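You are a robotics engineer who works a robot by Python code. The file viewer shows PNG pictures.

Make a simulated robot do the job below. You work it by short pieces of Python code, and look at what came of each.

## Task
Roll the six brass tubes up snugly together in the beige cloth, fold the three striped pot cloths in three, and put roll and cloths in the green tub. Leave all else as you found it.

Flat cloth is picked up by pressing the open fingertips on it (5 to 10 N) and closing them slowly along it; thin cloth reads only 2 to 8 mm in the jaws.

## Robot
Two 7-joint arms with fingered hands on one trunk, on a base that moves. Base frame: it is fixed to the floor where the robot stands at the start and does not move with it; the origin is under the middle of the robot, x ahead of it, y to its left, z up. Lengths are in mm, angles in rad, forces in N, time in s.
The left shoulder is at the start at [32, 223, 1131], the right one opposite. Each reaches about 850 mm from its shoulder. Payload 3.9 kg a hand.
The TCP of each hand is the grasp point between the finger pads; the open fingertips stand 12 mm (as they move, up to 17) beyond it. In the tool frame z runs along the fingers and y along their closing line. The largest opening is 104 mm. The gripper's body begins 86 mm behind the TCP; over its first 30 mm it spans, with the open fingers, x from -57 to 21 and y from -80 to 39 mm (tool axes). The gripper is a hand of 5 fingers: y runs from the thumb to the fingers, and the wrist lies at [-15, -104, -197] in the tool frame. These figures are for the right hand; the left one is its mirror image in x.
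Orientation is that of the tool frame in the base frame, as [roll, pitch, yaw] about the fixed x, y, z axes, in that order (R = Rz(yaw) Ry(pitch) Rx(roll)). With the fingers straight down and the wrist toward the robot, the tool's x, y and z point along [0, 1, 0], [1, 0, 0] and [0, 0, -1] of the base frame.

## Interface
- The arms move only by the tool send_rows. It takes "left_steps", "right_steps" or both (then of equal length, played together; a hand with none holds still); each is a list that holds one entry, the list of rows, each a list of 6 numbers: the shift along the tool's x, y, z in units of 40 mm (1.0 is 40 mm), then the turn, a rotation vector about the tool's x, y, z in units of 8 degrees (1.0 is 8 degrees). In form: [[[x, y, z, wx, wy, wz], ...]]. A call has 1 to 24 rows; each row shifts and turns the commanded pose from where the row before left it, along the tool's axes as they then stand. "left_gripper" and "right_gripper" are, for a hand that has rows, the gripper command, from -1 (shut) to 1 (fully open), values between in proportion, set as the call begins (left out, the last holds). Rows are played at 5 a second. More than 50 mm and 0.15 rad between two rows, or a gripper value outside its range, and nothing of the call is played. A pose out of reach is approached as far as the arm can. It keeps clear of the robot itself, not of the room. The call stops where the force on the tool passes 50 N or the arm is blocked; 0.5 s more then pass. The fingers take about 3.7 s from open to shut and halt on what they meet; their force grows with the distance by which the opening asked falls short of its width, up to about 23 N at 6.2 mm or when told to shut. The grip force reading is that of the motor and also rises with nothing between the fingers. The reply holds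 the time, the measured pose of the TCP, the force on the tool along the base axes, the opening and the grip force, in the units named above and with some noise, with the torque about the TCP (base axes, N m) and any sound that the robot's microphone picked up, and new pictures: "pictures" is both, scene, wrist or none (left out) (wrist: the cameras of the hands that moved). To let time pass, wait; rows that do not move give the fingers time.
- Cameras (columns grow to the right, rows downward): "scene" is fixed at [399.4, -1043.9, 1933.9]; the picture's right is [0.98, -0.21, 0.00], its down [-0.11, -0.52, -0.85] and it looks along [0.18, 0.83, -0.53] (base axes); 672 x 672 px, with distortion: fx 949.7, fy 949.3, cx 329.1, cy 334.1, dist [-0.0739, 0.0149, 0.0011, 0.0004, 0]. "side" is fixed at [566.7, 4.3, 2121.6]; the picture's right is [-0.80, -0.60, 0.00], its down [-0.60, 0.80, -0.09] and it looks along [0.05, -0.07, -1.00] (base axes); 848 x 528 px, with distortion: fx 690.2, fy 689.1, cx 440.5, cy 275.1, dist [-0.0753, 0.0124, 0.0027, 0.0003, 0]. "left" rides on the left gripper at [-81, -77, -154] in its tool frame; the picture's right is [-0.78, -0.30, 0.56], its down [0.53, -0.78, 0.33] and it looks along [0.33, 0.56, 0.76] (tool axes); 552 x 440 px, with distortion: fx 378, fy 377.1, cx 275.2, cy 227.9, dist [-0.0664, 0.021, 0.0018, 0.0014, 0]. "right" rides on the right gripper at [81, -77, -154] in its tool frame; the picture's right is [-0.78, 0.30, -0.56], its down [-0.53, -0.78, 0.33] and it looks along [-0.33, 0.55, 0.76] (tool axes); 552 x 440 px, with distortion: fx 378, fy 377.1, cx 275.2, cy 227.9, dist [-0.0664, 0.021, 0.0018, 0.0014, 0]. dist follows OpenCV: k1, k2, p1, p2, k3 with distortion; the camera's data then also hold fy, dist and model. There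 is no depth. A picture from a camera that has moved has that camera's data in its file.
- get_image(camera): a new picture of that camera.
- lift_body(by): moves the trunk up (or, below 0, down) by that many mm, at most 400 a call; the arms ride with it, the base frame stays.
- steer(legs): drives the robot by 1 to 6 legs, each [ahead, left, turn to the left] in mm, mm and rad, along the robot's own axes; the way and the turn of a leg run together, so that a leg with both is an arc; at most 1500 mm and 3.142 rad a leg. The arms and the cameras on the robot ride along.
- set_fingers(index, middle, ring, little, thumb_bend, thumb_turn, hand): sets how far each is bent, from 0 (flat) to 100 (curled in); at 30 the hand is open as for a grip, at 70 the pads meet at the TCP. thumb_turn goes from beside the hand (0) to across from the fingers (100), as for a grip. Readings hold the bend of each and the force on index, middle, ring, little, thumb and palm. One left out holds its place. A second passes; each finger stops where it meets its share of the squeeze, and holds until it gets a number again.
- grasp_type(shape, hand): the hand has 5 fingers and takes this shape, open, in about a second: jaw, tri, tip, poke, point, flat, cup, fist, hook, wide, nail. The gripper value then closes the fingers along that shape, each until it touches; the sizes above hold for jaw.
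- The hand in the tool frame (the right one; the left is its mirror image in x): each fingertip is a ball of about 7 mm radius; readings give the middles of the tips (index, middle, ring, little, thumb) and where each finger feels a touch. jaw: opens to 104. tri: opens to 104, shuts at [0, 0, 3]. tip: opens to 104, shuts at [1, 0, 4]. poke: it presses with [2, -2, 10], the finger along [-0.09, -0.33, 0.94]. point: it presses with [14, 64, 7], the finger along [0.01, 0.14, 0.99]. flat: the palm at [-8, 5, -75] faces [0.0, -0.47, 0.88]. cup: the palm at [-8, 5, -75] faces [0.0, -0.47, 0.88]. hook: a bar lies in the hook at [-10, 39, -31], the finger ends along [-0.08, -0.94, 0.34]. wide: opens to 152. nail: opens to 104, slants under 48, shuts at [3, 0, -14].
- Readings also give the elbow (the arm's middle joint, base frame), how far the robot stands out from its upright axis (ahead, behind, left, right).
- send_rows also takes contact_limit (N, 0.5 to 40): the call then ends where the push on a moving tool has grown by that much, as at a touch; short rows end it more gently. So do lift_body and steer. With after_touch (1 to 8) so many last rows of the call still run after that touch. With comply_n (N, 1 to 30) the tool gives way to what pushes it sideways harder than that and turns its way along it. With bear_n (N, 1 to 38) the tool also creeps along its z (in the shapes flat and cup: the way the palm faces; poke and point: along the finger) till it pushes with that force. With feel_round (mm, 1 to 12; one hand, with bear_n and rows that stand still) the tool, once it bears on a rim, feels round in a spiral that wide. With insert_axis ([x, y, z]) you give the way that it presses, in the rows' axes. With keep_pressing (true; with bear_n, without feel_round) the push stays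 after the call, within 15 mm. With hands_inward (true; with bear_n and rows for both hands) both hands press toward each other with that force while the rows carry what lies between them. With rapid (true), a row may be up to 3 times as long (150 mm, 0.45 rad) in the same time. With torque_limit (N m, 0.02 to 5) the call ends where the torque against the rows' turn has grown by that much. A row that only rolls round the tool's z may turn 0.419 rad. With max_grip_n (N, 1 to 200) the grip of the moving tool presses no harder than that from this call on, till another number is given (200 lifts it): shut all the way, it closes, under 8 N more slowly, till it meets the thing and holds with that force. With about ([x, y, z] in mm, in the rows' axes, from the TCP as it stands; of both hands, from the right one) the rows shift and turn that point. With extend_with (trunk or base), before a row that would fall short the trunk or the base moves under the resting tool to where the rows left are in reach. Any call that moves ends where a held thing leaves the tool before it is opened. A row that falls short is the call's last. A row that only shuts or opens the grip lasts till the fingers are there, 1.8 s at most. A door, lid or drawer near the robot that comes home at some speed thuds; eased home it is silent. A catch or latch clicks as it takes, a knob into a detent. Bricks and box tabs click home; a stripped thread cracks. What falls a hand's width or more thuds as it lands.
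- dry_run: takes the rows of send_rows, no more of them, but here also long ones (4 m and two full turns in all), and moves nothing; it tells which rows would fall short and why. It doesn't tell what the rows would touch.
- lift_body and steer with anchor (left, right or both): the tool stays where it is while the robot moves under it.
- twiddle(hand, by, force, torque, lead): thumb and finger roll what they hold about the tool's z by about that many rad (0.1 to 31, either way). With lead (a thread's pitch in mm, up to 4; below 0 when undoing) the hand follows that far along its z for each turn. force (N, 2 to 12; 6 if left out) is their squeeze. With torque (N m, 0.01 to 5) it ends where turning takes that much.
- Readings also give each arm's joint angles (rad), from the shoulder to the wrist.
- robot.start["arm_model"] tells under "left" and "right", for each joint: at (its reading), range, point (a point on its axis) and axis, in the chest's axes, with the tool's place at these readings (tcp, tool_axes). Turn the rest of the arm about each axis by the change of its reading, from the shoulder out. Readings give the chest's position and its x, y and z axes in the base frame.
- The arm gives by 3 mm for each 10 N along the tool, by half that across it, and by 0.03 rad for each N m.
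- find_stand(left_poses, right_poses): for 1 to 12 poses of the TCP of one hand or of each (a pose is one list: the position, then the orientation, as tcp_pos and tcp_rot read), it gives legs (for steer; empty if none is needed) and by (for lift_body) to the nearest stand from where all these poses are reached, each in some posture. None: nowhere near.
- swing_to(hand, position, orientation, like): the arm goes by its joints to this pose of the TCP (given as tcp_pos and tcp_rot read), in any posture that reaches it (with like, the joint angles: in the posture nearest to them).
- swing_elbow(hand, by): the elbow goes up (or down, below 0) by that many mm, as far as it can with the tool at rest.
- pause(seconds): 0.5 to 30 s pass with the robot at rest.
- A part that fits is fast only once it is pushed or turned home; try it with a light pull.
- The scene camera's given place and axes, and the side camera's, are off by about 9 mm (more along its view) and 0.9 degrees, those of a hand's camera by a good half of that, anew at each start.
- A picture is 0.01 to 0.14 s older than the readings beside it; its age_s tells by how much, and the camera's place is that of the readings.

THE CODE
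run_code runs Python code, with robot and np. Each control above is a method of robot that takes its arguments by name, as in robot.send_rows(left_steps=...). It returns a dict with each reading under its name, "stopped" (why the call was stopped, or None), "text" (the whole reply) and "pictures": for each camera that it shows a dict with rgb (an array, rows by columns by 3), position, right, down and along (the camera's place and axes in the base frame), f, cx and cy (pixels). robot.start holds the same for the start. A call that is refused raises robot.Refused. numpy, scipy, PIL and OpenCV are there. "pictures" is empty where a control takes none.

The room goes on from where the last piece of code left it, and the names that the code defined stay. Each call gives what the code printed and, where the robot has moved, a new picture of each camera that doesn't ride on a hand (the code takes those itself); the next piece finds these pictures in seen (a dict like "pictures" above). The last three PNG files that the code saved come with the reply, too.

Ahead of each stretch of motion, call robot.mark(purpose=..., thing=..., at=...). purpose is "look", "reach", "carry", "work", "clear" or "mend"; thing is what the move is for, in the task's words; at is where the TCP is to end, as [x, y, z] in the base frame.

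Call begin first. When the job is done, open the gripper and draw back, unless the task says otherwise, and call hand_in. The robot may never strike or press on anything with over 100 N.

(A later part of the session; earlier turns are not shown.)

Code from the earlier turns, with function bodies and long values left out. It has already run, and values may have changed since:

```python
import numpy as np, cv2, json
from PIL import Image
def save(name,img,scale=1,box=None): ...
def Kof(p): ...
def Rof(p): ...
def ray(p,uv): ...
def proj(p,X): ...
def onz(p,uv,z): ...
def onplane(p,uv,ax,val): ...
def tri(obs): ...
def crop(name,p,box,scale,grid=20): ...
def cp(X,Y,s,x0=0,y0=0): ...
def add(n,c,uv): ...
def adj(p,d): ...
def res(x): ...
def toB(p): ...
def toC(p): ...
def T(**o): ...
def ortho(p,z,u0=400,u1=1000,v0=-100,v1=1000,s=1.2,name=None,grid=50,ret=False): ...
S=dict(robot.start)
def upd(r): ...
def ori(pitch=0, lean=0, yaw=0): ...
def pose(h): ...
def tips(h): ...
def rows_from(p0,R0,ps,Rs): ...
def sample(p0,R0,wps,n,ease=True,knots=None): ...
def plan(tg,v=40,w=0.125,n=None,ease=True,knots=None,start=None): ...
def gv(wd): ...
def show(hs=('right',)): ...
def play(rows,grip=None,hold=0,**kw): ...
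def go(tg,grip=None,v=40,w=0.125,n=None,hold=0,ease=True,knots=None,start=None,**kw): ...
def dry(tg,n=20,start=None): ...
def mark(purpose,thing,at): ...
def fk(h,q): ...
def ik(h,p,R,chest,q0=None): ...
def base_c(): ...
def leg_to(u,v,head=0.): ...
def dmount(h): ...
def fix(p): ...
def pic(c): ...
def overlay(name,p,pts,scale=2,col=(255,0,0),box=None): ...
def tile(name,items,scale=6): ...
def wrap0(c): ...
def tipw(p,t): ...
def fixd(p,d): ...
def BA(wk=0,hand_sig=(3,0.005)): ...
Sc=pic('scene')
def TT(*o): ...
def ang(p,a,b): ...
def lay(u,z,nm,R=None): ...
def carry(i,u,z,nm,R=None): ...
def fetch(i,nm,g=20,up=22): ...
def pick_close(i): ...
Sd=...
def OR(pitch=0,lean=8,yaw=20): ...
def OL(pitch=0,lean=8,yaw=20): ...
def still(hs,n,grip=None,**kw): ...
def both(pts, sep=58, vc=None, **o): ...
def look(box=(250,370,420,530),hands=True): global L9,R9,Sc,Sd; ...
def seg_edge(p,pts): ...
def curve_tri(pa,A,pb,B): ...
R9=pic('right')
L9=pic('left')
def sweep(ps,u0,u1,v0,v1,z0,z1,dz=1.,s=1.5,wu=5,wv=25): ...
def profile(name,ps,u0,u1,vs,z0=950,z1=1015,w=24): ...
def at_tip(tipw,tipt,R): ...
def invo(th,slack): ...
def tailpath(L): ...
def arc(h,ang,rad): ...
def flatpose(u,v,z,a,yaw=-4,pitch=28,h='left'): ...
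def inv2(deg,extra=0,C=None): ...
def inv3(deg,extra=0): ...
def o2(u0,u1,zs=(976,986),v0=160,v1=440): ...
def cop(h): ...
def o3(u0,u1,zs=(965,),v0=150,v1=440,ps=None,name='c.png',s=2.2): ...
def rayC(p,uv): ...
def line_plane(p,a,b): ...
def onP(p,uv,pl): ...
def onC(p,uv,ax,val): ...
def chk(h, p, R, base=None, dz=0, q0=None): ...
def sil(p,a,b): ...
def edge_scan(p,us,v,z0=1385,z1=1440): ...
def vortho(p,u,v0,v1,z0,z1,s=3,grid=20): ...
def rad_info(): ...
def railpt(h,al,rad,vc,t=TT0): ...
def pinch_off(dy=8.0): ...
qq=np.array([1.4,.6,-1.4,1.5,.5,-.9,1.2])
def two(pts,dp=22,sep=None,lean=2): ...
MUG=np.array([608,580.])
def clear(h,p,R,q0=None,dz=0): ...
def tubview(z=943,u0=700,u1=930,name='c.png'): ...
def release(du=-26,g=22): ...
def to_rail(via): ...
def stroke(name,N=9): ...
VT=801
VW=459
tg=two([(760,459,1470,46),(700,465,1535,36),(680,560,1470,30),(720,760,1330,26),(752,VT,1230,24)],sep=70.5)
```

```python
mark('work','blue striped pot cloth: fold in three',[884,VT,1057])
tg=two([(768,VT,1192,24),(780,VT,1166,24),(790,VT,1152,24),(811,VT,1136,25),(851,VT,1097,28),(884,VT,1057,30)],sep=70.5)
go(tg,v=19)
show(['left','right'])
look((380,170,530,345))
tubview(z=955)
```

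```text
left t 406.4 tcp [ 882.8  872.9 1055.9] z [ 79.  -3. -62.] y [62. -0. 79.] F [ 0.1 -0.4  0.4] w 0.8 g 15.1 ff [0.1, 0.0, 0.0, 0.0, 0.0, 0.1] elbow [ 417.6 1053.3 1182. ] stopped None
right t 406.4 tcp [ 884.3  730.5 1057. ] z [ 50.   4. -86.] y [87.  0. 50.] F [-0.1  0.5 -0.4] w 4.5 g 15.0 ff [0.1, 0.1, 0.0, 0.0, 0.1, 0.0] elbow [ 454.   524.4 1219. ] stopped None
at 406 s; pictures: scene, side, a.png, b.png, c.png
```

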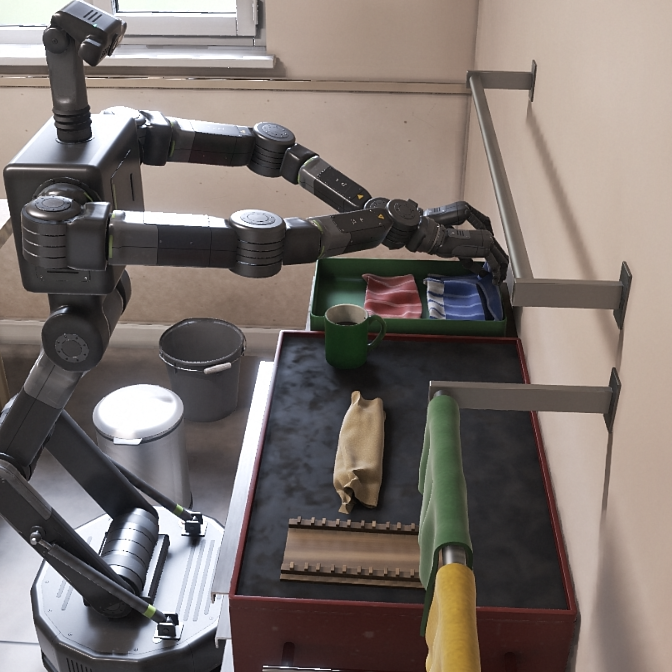

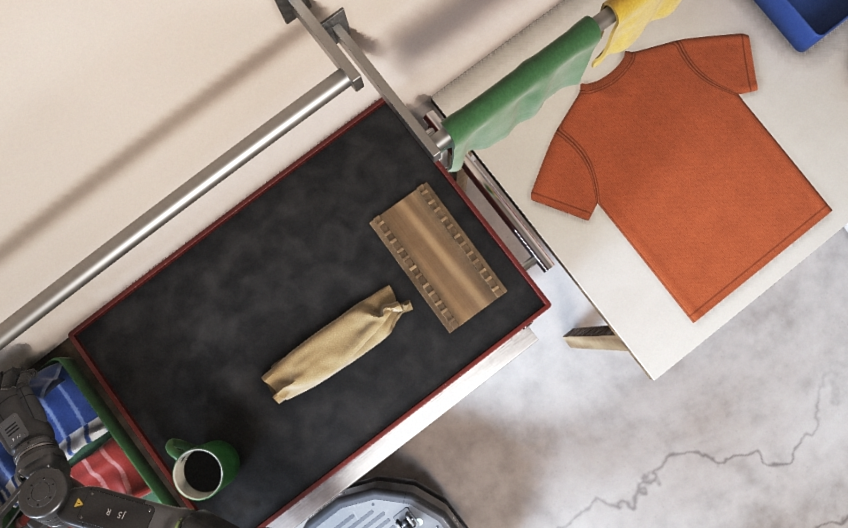

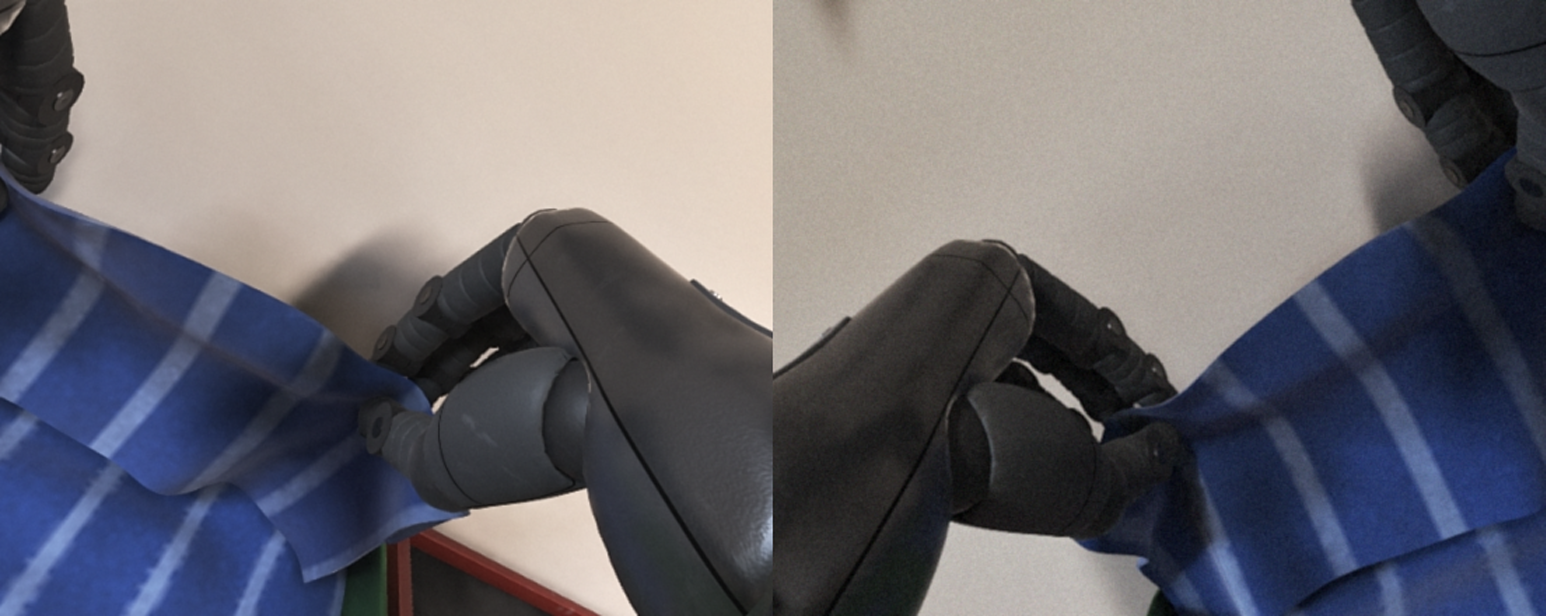

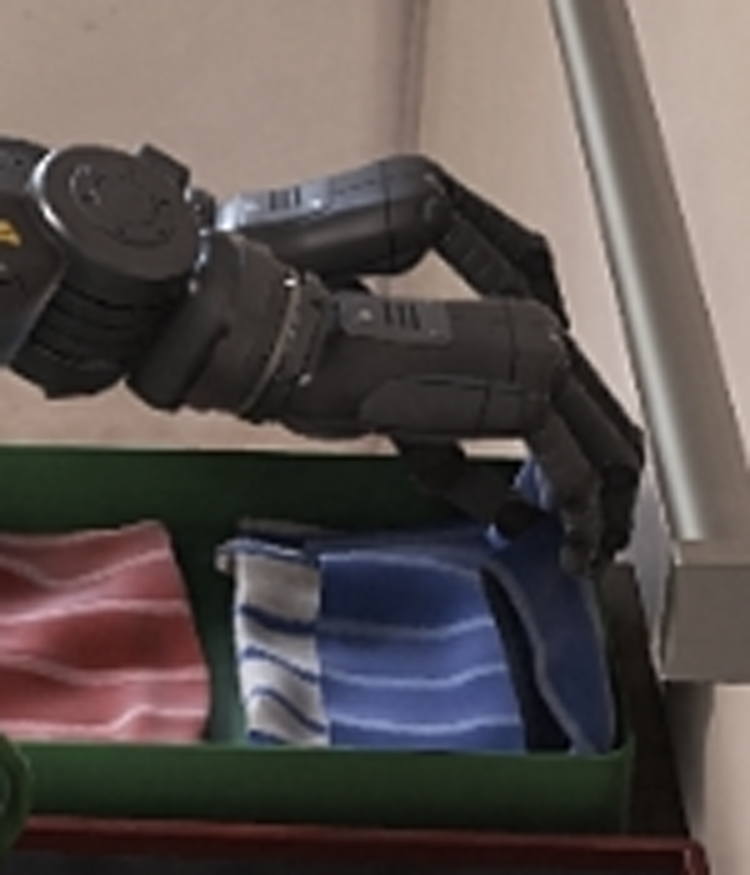

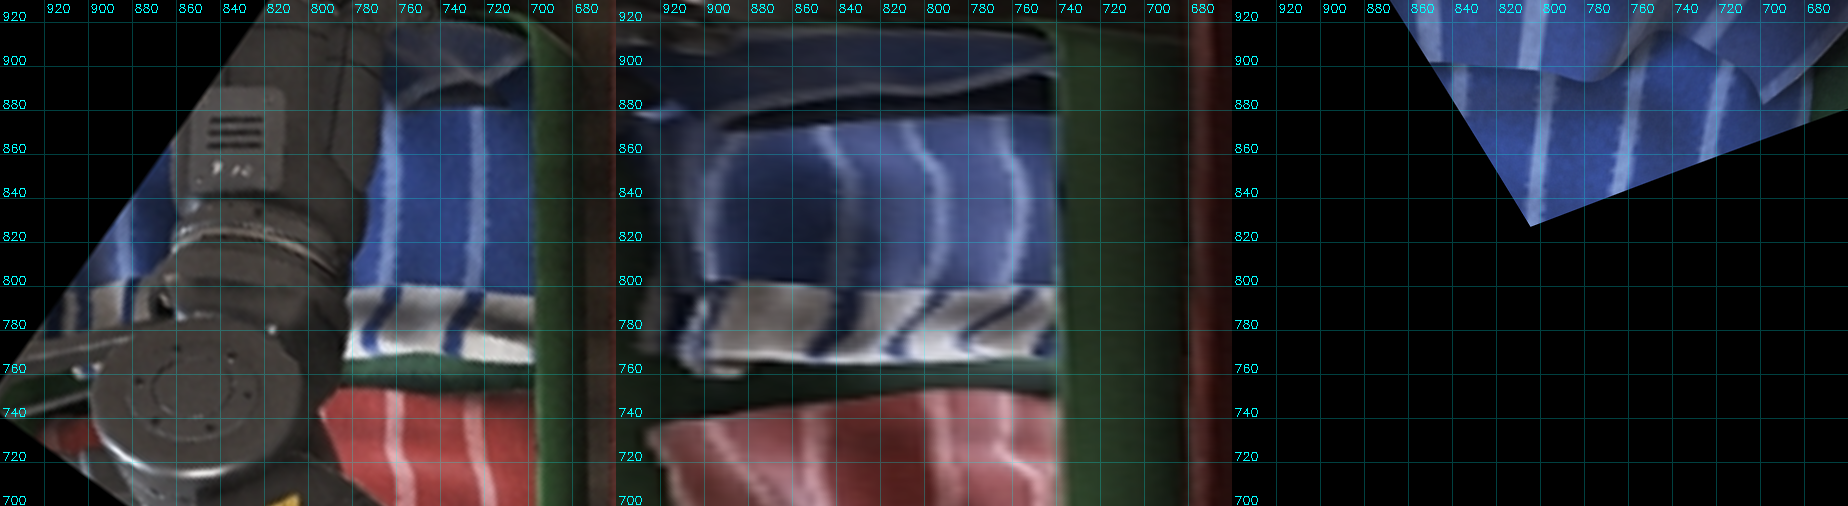

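```python
mark('work','blue striped pot cloth: fold in three',[812,VT,975])
tg=two([(868,VT,1040,27),(840,VT,1012,23),(821,VT,989,21),(812,VT,975,21)],sep=68.5,lean=1)
print([round(clear('right',*w)[3]) for w in tg['right']])
go(tg,v=13)
show(['left','right'])
look((380,170,530,345))
tubview(z=958)
```

```text
[130, 116, 101, 90]
left t 409.2 tcp [812.  869.6 975.6] z [ 68.  -2. -73.] y [73.  0. 68.] F [0.1 0.2 0.6] w 0.8 g 14.9 ff [0.0, 0.1, 0.0, 0.0, 0.0, 0.0] elbow [ 394.2 1081.  1161. ] stopped None
right t 409.2 tcp [812.1 732.  975.1] z [ 36.   1. -93.] y [93. -1. 36.] F [ 0.1  0.1 -0.3] w 4.5 g 14.8 ff [0.1, 0.0, 0.0, 0.0, 0.1, 0.0] elbow [ 452.1  483.4 1181. ] stopped None
at 409 s; pictures: scene, side, a.png, b.png, c.png
```

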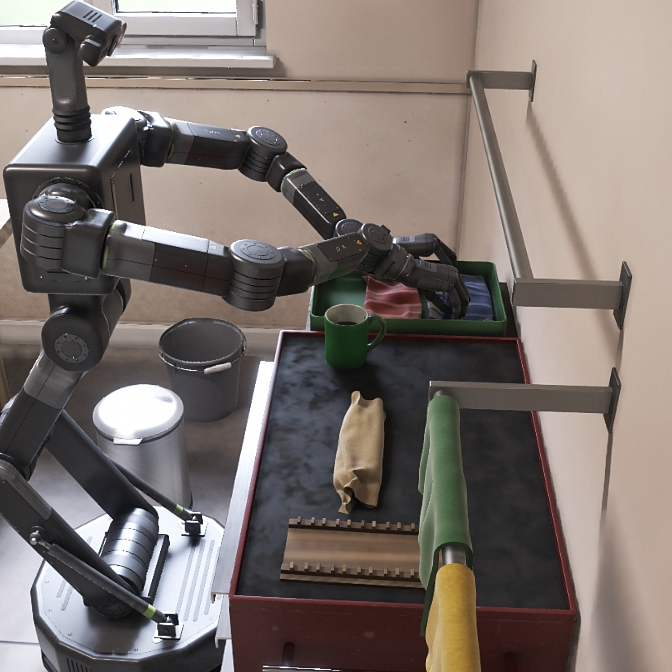

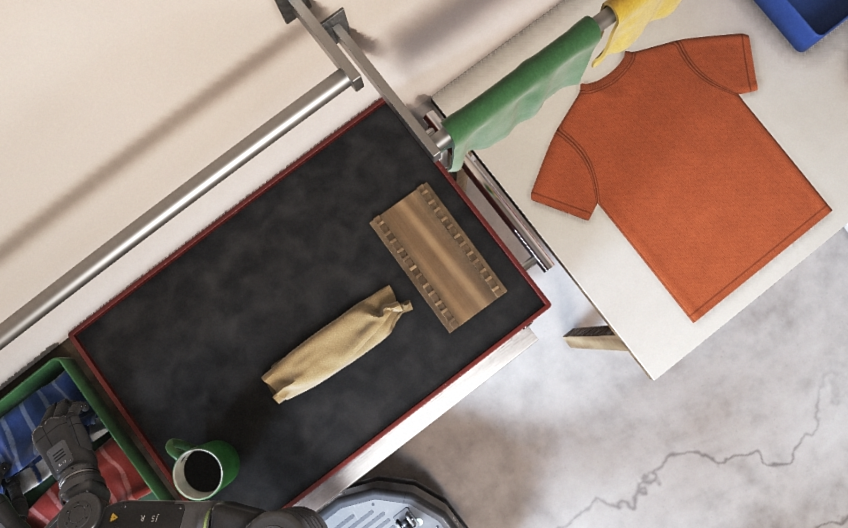

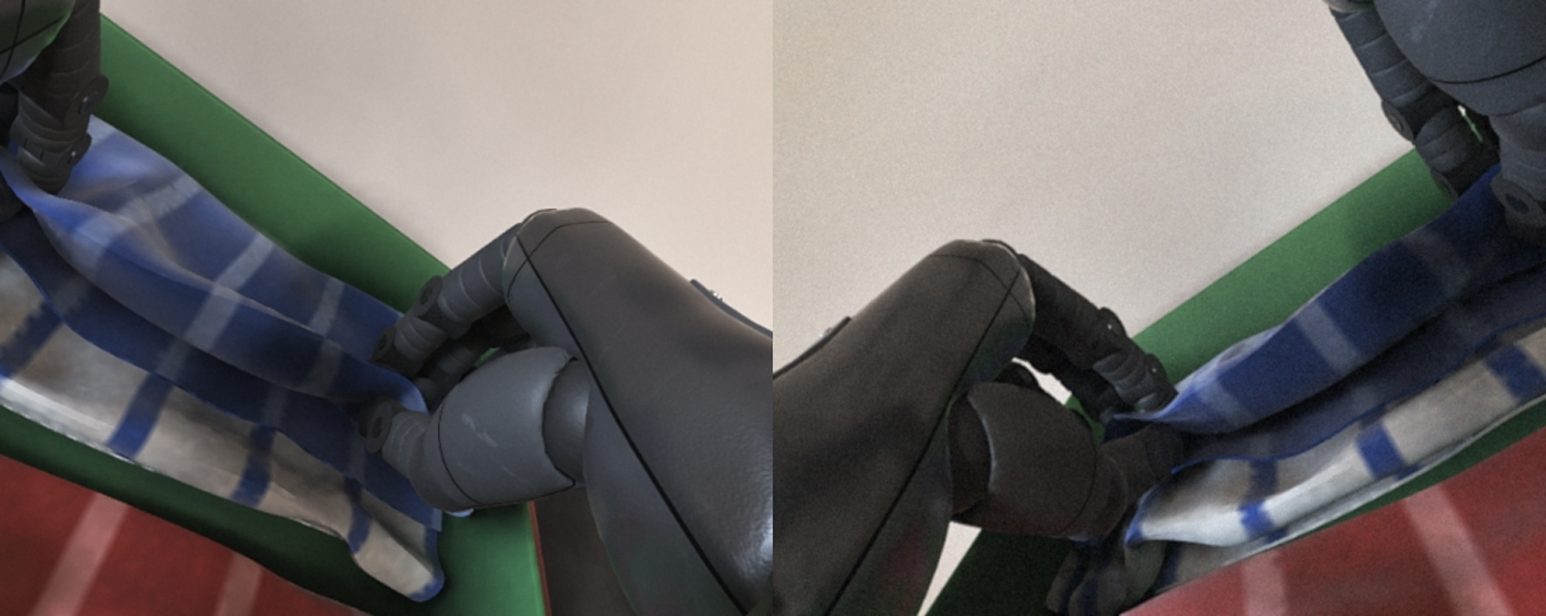

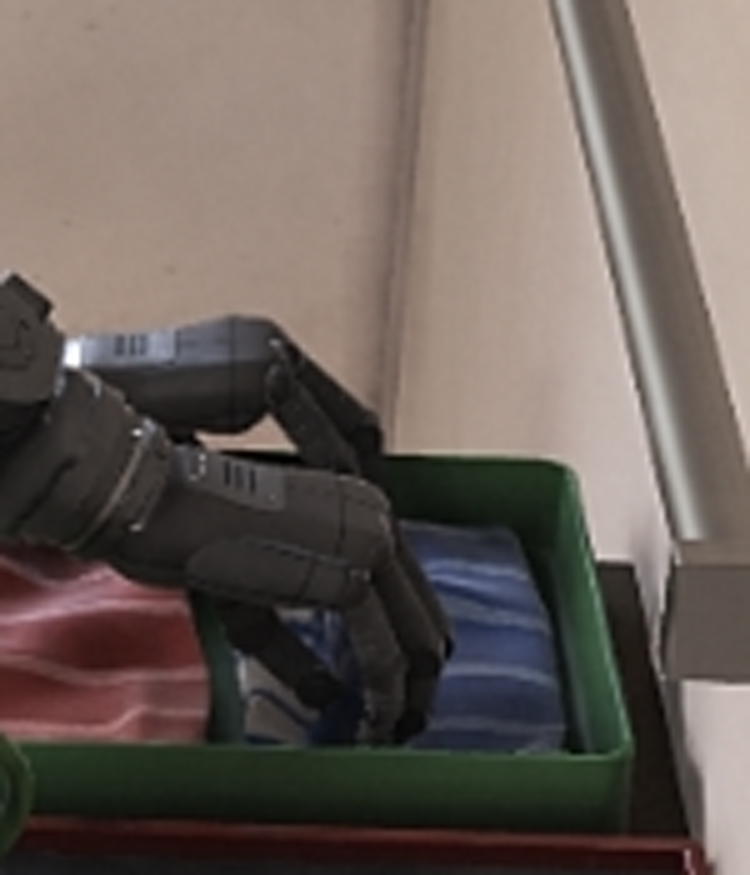

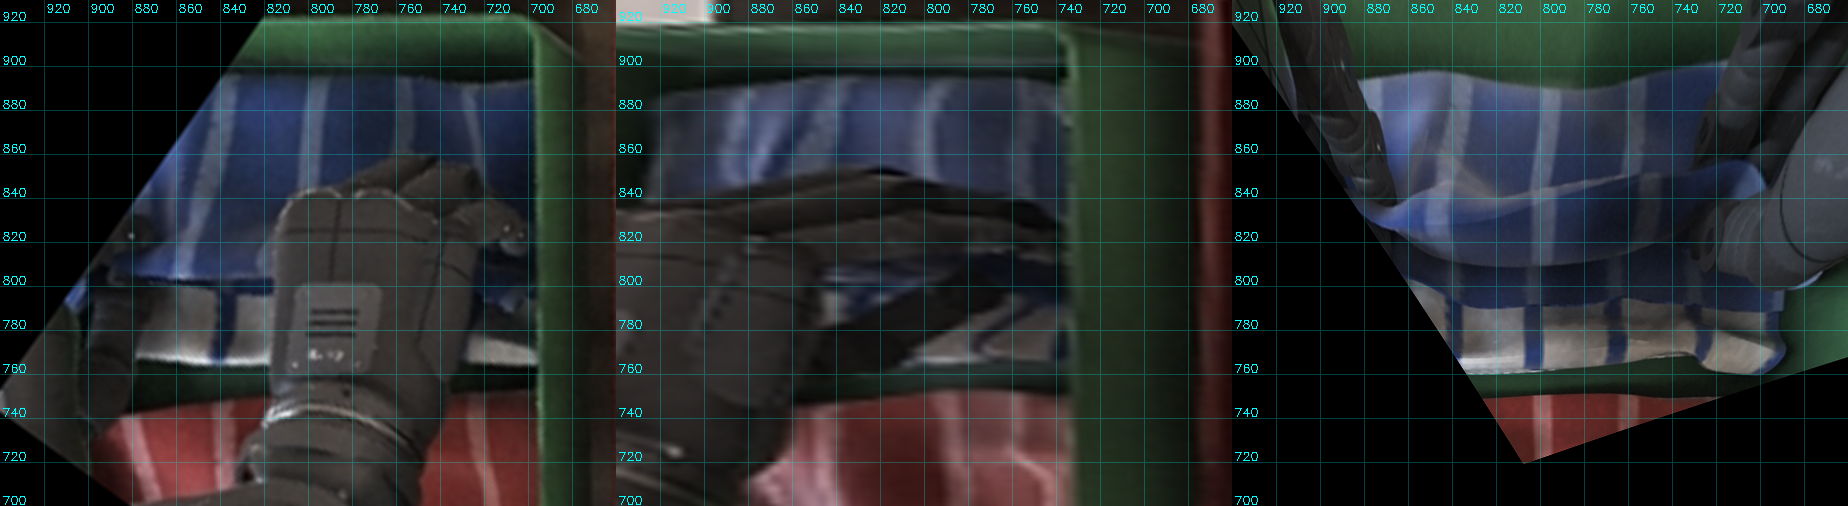

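```python
mark('clear','blue striped pot cloth',[770,801,1030])
tg={}
for h in ('left','right'):
    p,R=pose(h);inw=np.array([0,-1. if h=='left' else 1.,0])
    tg[h]=[(p+[-2,0,3]+inw,R),(p+[-7,0,7]+inw,R),(p+[-20,0,13]+inw,R),(p+[-42,0,55]+inw,R)]
go(tg,grip={'left':24,'right':26},n=8,ease=False,knots=[0,.3,.55,.78,1])
show(['left','right'])
look((330,170,530,345))
tubview(z=958)
```

```text
left t 412.3 tcp [ 769.8  868.7 1031. ] z [ 68.  -2. -73.] y [73.  0. 68.] F [0.2 0.1 0.5] w 22.8 g 0.1 ff [0.0, 0.0, 0.0, 0.0, 0.1, 0.0] elbow [ 379.4 1115.3 1192. ] stopped None
right t 412.3 tcp [ 769.9  734.1 1030.4] z [ 36.   1. -93.] y [93. -1. 36.] F [ 0.1  0.1 -0.1] w 27.6 g 0.1 ff [0.0, 0.0, 0.1, 0.0, 0.1, 0.0] elbow [ 457.7  448.6 1203.9] stopped None
at 412 s; pictures: scene, side, a.png, b.png, c.png
```

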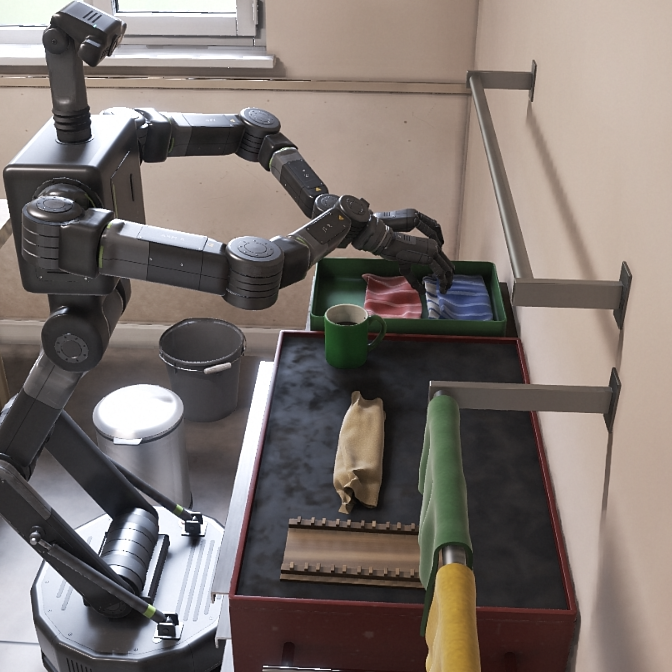

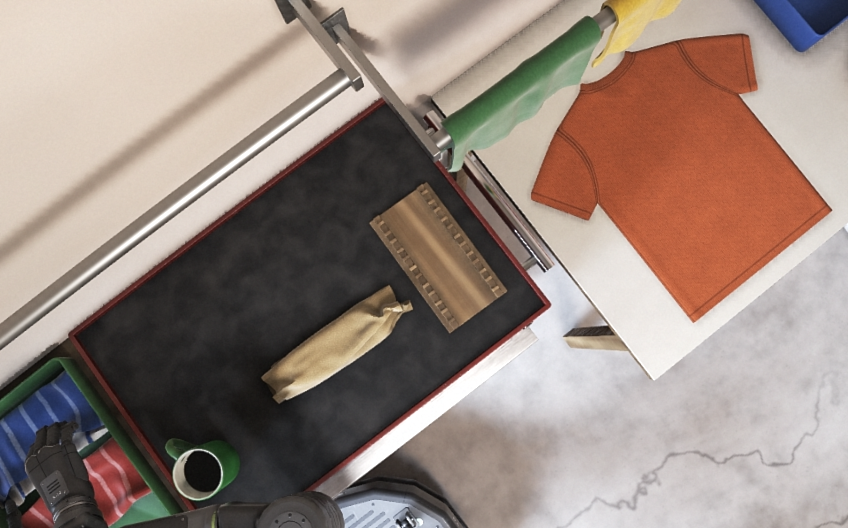

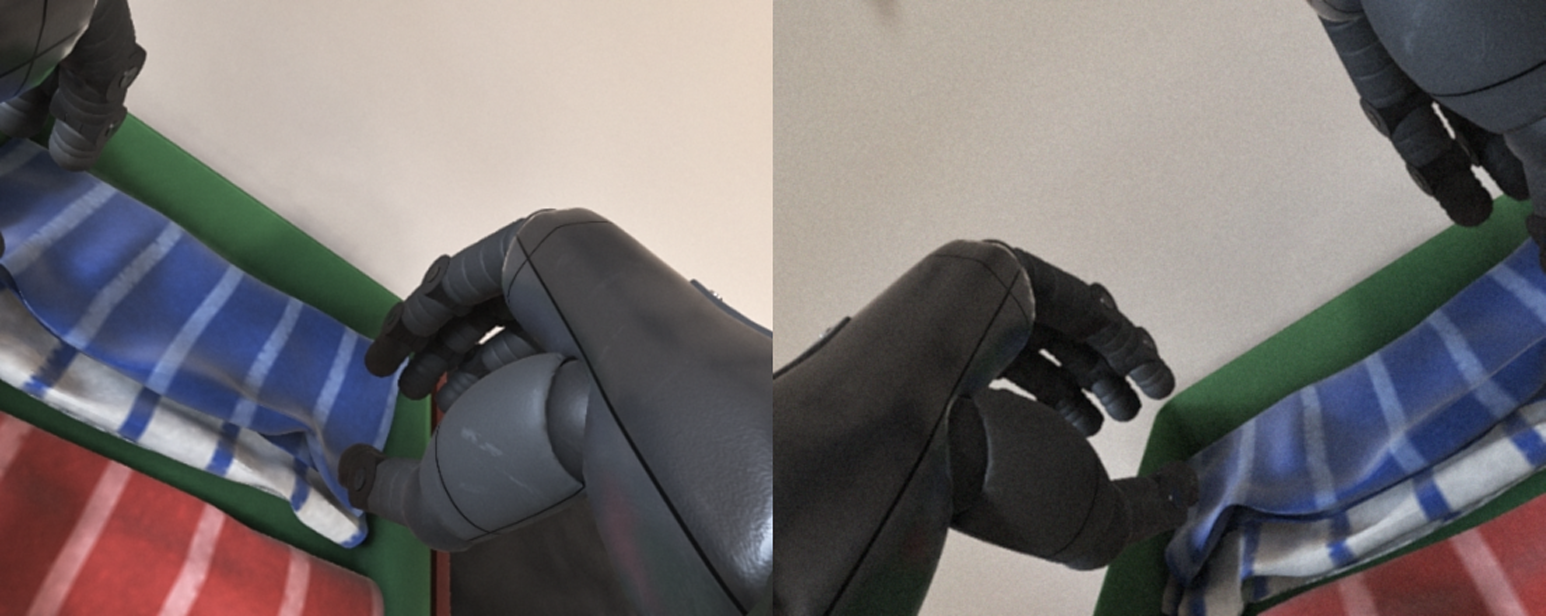

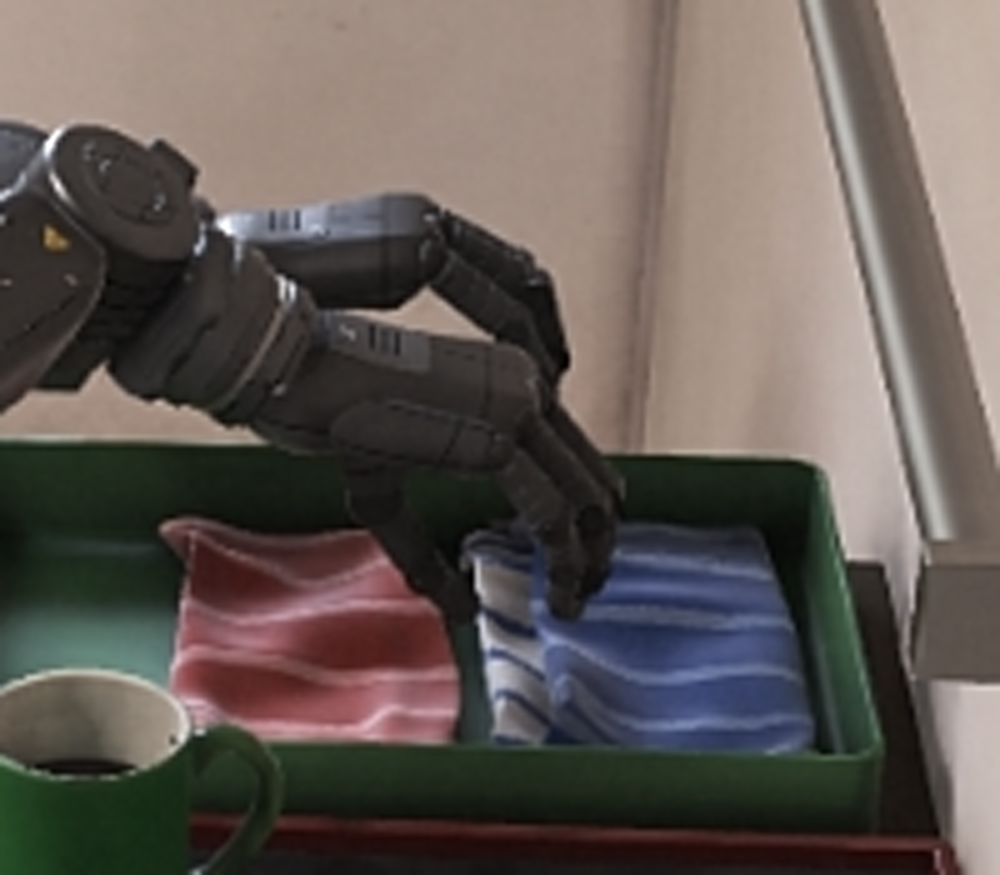

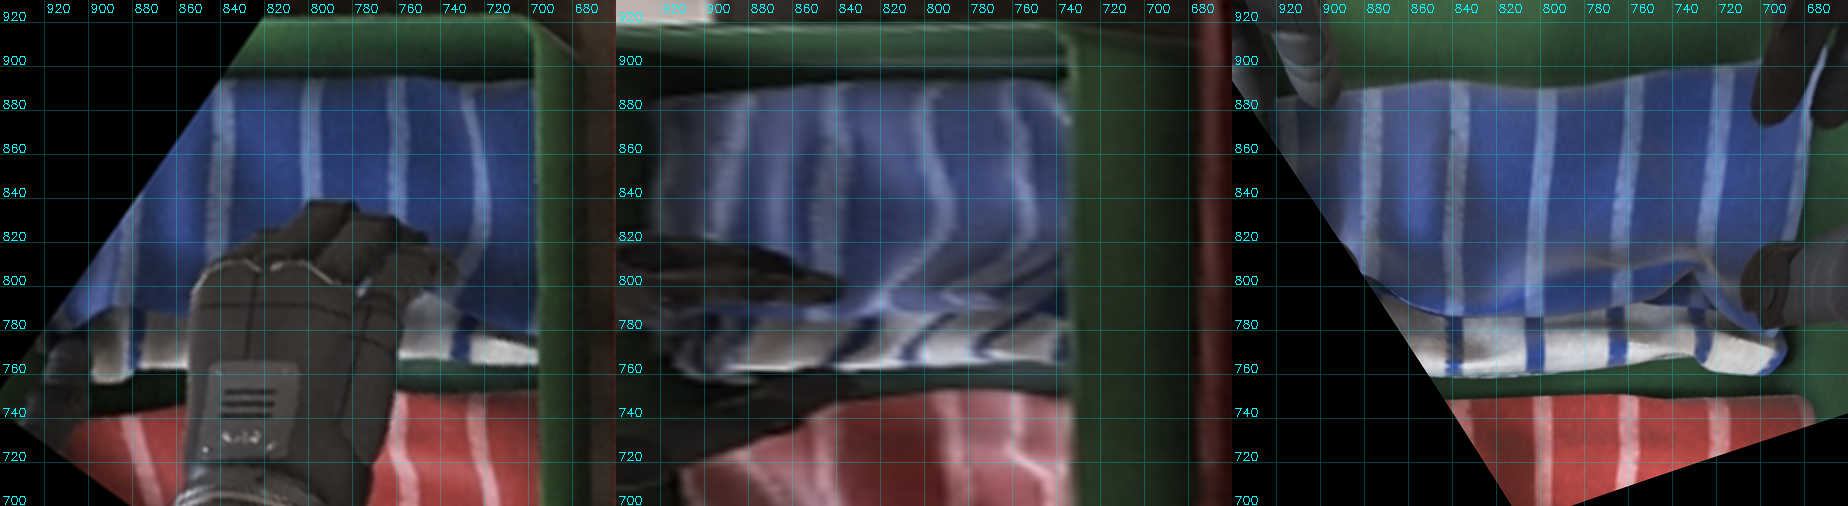

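```python
def clear2(h,p,R,base,q0):
    q,e,el=chk(h,p,R,base=base,q0=q0);w=np.array(p)+R@np.array([-15 if h=='right' else 15,-104,-197])
    ps=np.vstack([np.linspace(el,w,30),np.linspace(w,np.array(p)+R@[0,-30,-90],10)])
    dh=np.maximum(np.linalg.norm(ps[:,:2]-MUG,axis=1)-42,0);dv=np.maximum(ps[:,2]-1056,0)
    return np.round(q,2).tolist(),round(e,1),el.round().tolist(),round(np.hypot(dh,dv).min())
for bv in (500,560):
    print('base',bv)
    for k,p in (('roll',(648,303,968)),('up',(630,330,1140)),('mid',(600,560,1150)),('over',(580,801,1100)),('down',(568,801,975))):
        print(k,clear2('right',np.array(p)+[0,-99,0],OR(0,2,3),(121,bv),qq),'|',clear2('left',np.array(p)+[0,99,0],OL(0,2,3),(121,bv),qq))
ortho(Sd,975,580,720,140,450,s=5,name='a.png',grid=20)
crop('b.png',Sc,(320,380,400,525),10,grid=10)
```

```text
base 500
roll ([1.3, 1.07, -1.52, 1.77, 0.96, -0.91, 0.85], np.float64(0.0), [305.0, -1.0, 1214.0], 339) | ([1.29, 0.04, -1.51, 1.38, 0.67, -1.37, 1.35], np.float64(0.0), [453.0, 718.0, 1171.0], 128)
up ([1.55, 1.06, -1.3, 1.88, 1.21, -1.33, 0.79], np.float64(0.0), [314.0, 1.0, 1261.0], 357) | ([1.6, 0.13, -1.37, 1.55, 0.97, -1.59, 1.31], np.float64(0.0), [464.0, 746.0, 1273.0], 203)
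mid ([1.64, 0.48, -1.36, 1.89, 1.08, -1.59, 1.32], np.float64(0.0), [436.0, 144.0, 1283.0], 204) | ([1.62, 0.83, -1.33, 2.01, 1.15, -1.49, 1.11], np.float64(0.0), [372.0, 953.0, 1274.0], 191)
over ([1.52, -0.25, -1.39, 1.31, 0.83, -1.63, 1.43], np.float64(0.0), [450.0, 377.0, 1247.0], 161) | ([1.45, 1.44, -1.32, 1.91, 1.35, -1.1, 0.47], np.float64(0.0), [201.0, 1046.0, 1256.0], 317)
down ([1.27, -0.24, -1.53, 1.32, 0.62, -1.52, 1.51], np.float64(0.0), [437.0, 373.0, 1167.0], 95) | ([1.27, 1.45, -1.53, 1.92, 1.11, -0.76, 0.61], np.float64(0.0), [195.0, 1046.0, 1242.0], 290)
base 560
roll ([1.28, 1.17, -1.49, 1.69, 1.09, -0.83, 0.65], np.float64(0.0), [278.0, 44.0, 1219.0], 339) | ([1.29, -0.15, -1.49, 1.17, 0.65, -1.35, 1.33], np.float64(0.0), [446.0, 716.0, 1171.0], 129)
up ([1.52, 1.17, -1.26, 1.82, 1.28, -1.27, 0.62], np.float64(0.0), [282.0, 43.0, 1259.0], 357) | ([1.6, -0.06, -1.35, 1.36, 0.93, -1.6, 1.3], np.float64(0.0), [463.0, 745.0, 1272.0], 203)
mid ([1.63, 0.66, -1.35, 1.97, 1.11, -1.54, 1.23], np.float64(0.0), [407.0, 152.0, 1280.0], 204) | ([1.63, 0.66, -1.35, 1.97, 1.11, -1.55, 1.23], np.float64(0.0), [408.0, 968.0, 1279.0], 191)
over ([1.53, -0.06, -1.41, 1.54, 0.88, -1.65, 1.47], np.float64(0.0), [463.0, 376.0, 1249.0], 161) | ([1.47, 1.34, -1.33, 2.02, 1.25, -1.17, 0.68], np.float64(0.0), [230.0, 1098.0, 1254.0], 317)
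down ([1.27, -0.05, -1.53, 1.55, 0.63, -1.55, 1.53], np.float64(0.0), [450.0, 372.0, 1165.0], 95) | ([1.28, 1.36, -1.54, 2.02, 0.95, -0.87, 0.85], np.float64(0.0), [223.0, 1099.0, 1234.0], 290)
at 412 s; pictures: a.png, b.png
```

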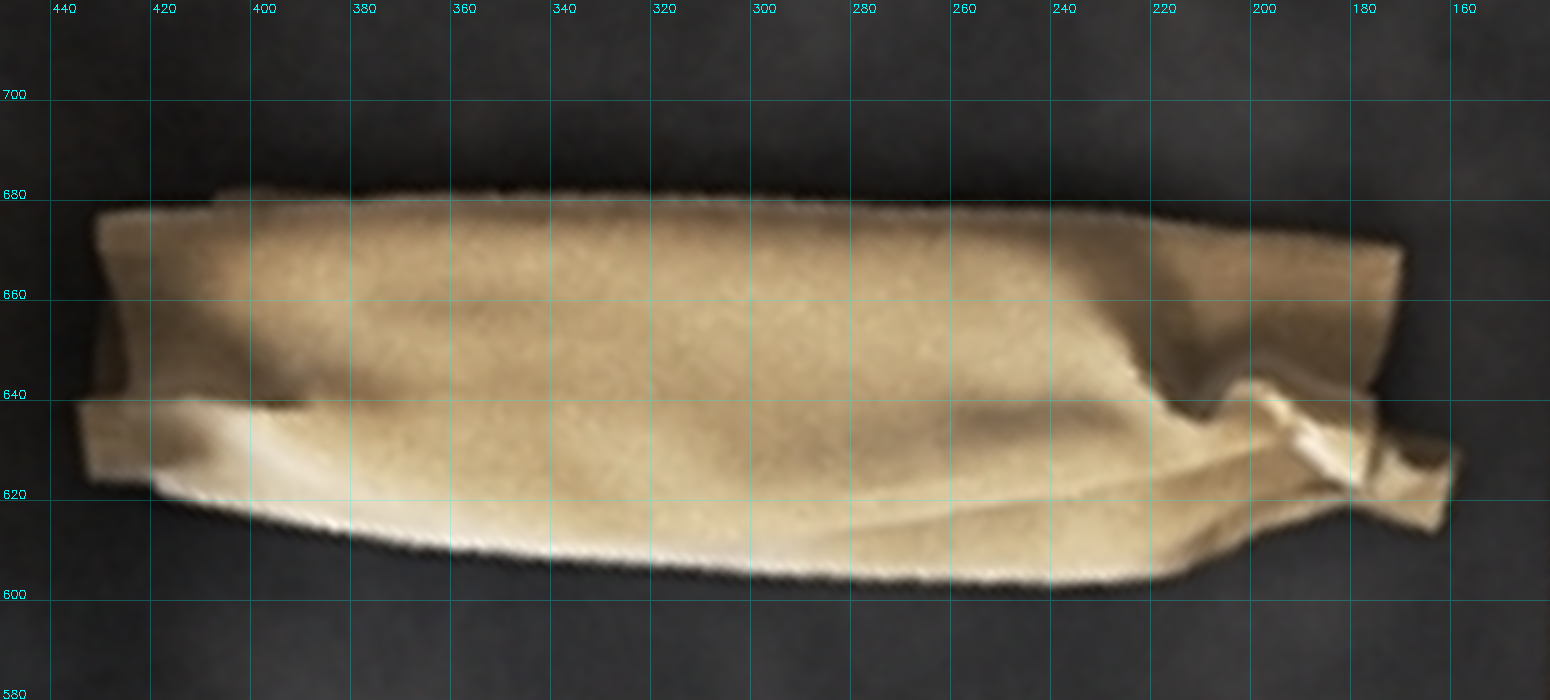

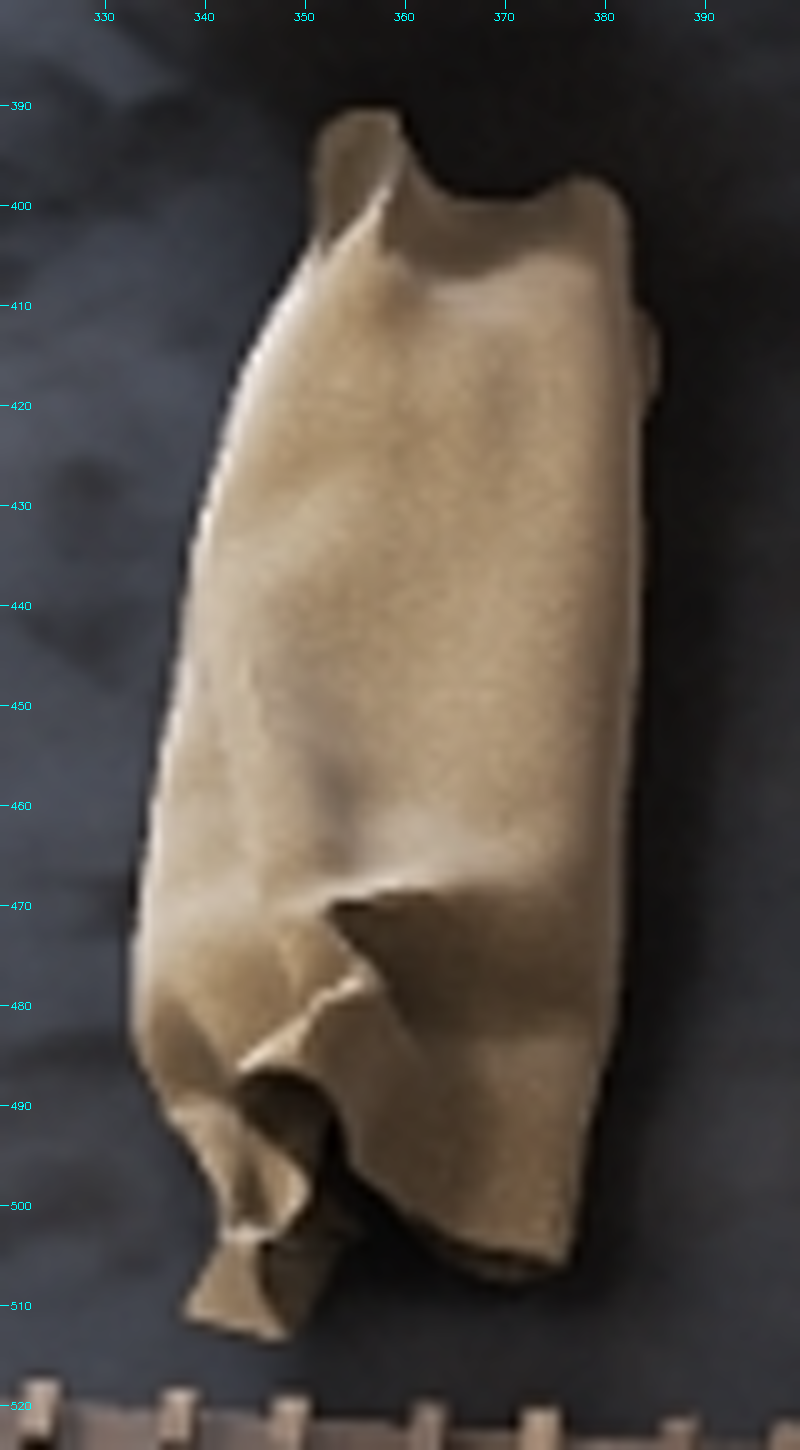

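```python
mark('reach','beige cloth roll',[648,303,1015])
tg={'right':[([740,715,1110],OR(14,2,0)),([665,560,1165],OR(4,2,3))],'left':[([745,880,1110],OL(30,2,0)),([668,762,1165],OL(4,2,3))]}
dry(tg,n=12)
go(tg,v=34,w=0.1)
r=upd(robot.steer(legs=[leg_to(121,560)]));print(r['stopped'],base_c())
try:
    r=upd(robot.grasp_type(shape='tri',hand='both'))
except robot.Refused as e:
    print(e)
    for h in ('right','left'): r=upd(robot.grasp_type(shape='tri',hand=h))
show(['left','right'])
for h in ('left','right'): print(S[h+'_shape'],S[h+'_fingertips'],S[h+'_bend'])
look((280,170,530,520))
tubview(z=952,u0=600,u1=920)
```

```text
every row is in reach
left fingertips at the last pose, as now bent (base frame): [[867.0, 540.0, 1163.0], [871.0, 557.0, 1162.0], [877.0, 572.0, 1166.0], [883.0, 586.0, 1177.0], [831.0, 558.0, 1161.0]]
right fingertips at the last pose, as now bent (base frame): [[814.0, 360.0, 1163.0], [810.0, 344.0, 1162.0], [807.0, 327.0, 1165.0], [805.0, 312.0, 1177.0], [772.0, 363.0, 1161.0]]
None (array([126.8, 556.2]), np.float64(1.6692563109710346e-05))
no such shape or hand
left t 419.1 tcp [ 668.8  632.3 1166.2] z [   7.   -4. -100.] y [100.  -5.   7.] F [0.2 0.3 0.5] w 97.8 g 0.1 ff [0.0, 0.1, 0.0, 0.1, 0.0, 0.0] elbow [ 414.3  931.9 1339. ] stopped None
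right t 419.1 tcp [ 665.5  430.4 1164.8] z [   6.    4. -100.] y [100.   5.   7.] F [0. 0. 0.] w 101.2 g 0.1 ff [0.1, 0.1, 0.0, 0.0, 0.1, 0.0] elbow [ 404.1  147.9 1276. ] stopped None
tri [[-9.5, 57.8, 2.6], [9.1, 58.5, 4.2], [24.8, -7.6, -51.5], [35.0, -9.1, -54.9], [-0.4, -58.3, 1.7]] [31.0, 31.0, 93.0, 92.0, 34.0, 98.0]
tri [[8.5, 57.8, 3.7], [-9.4, 58.7, 3.5], [-24.2, -8.3, -55.2], [-37.0, -7.5, -61.6], [0.2, -60.1, 1.7]] [32.0, 30.0, 95.0, 96.0, 30.0, 97.0]
at 419 s; pictures: scene, side, a.png, b.png, c.png
```

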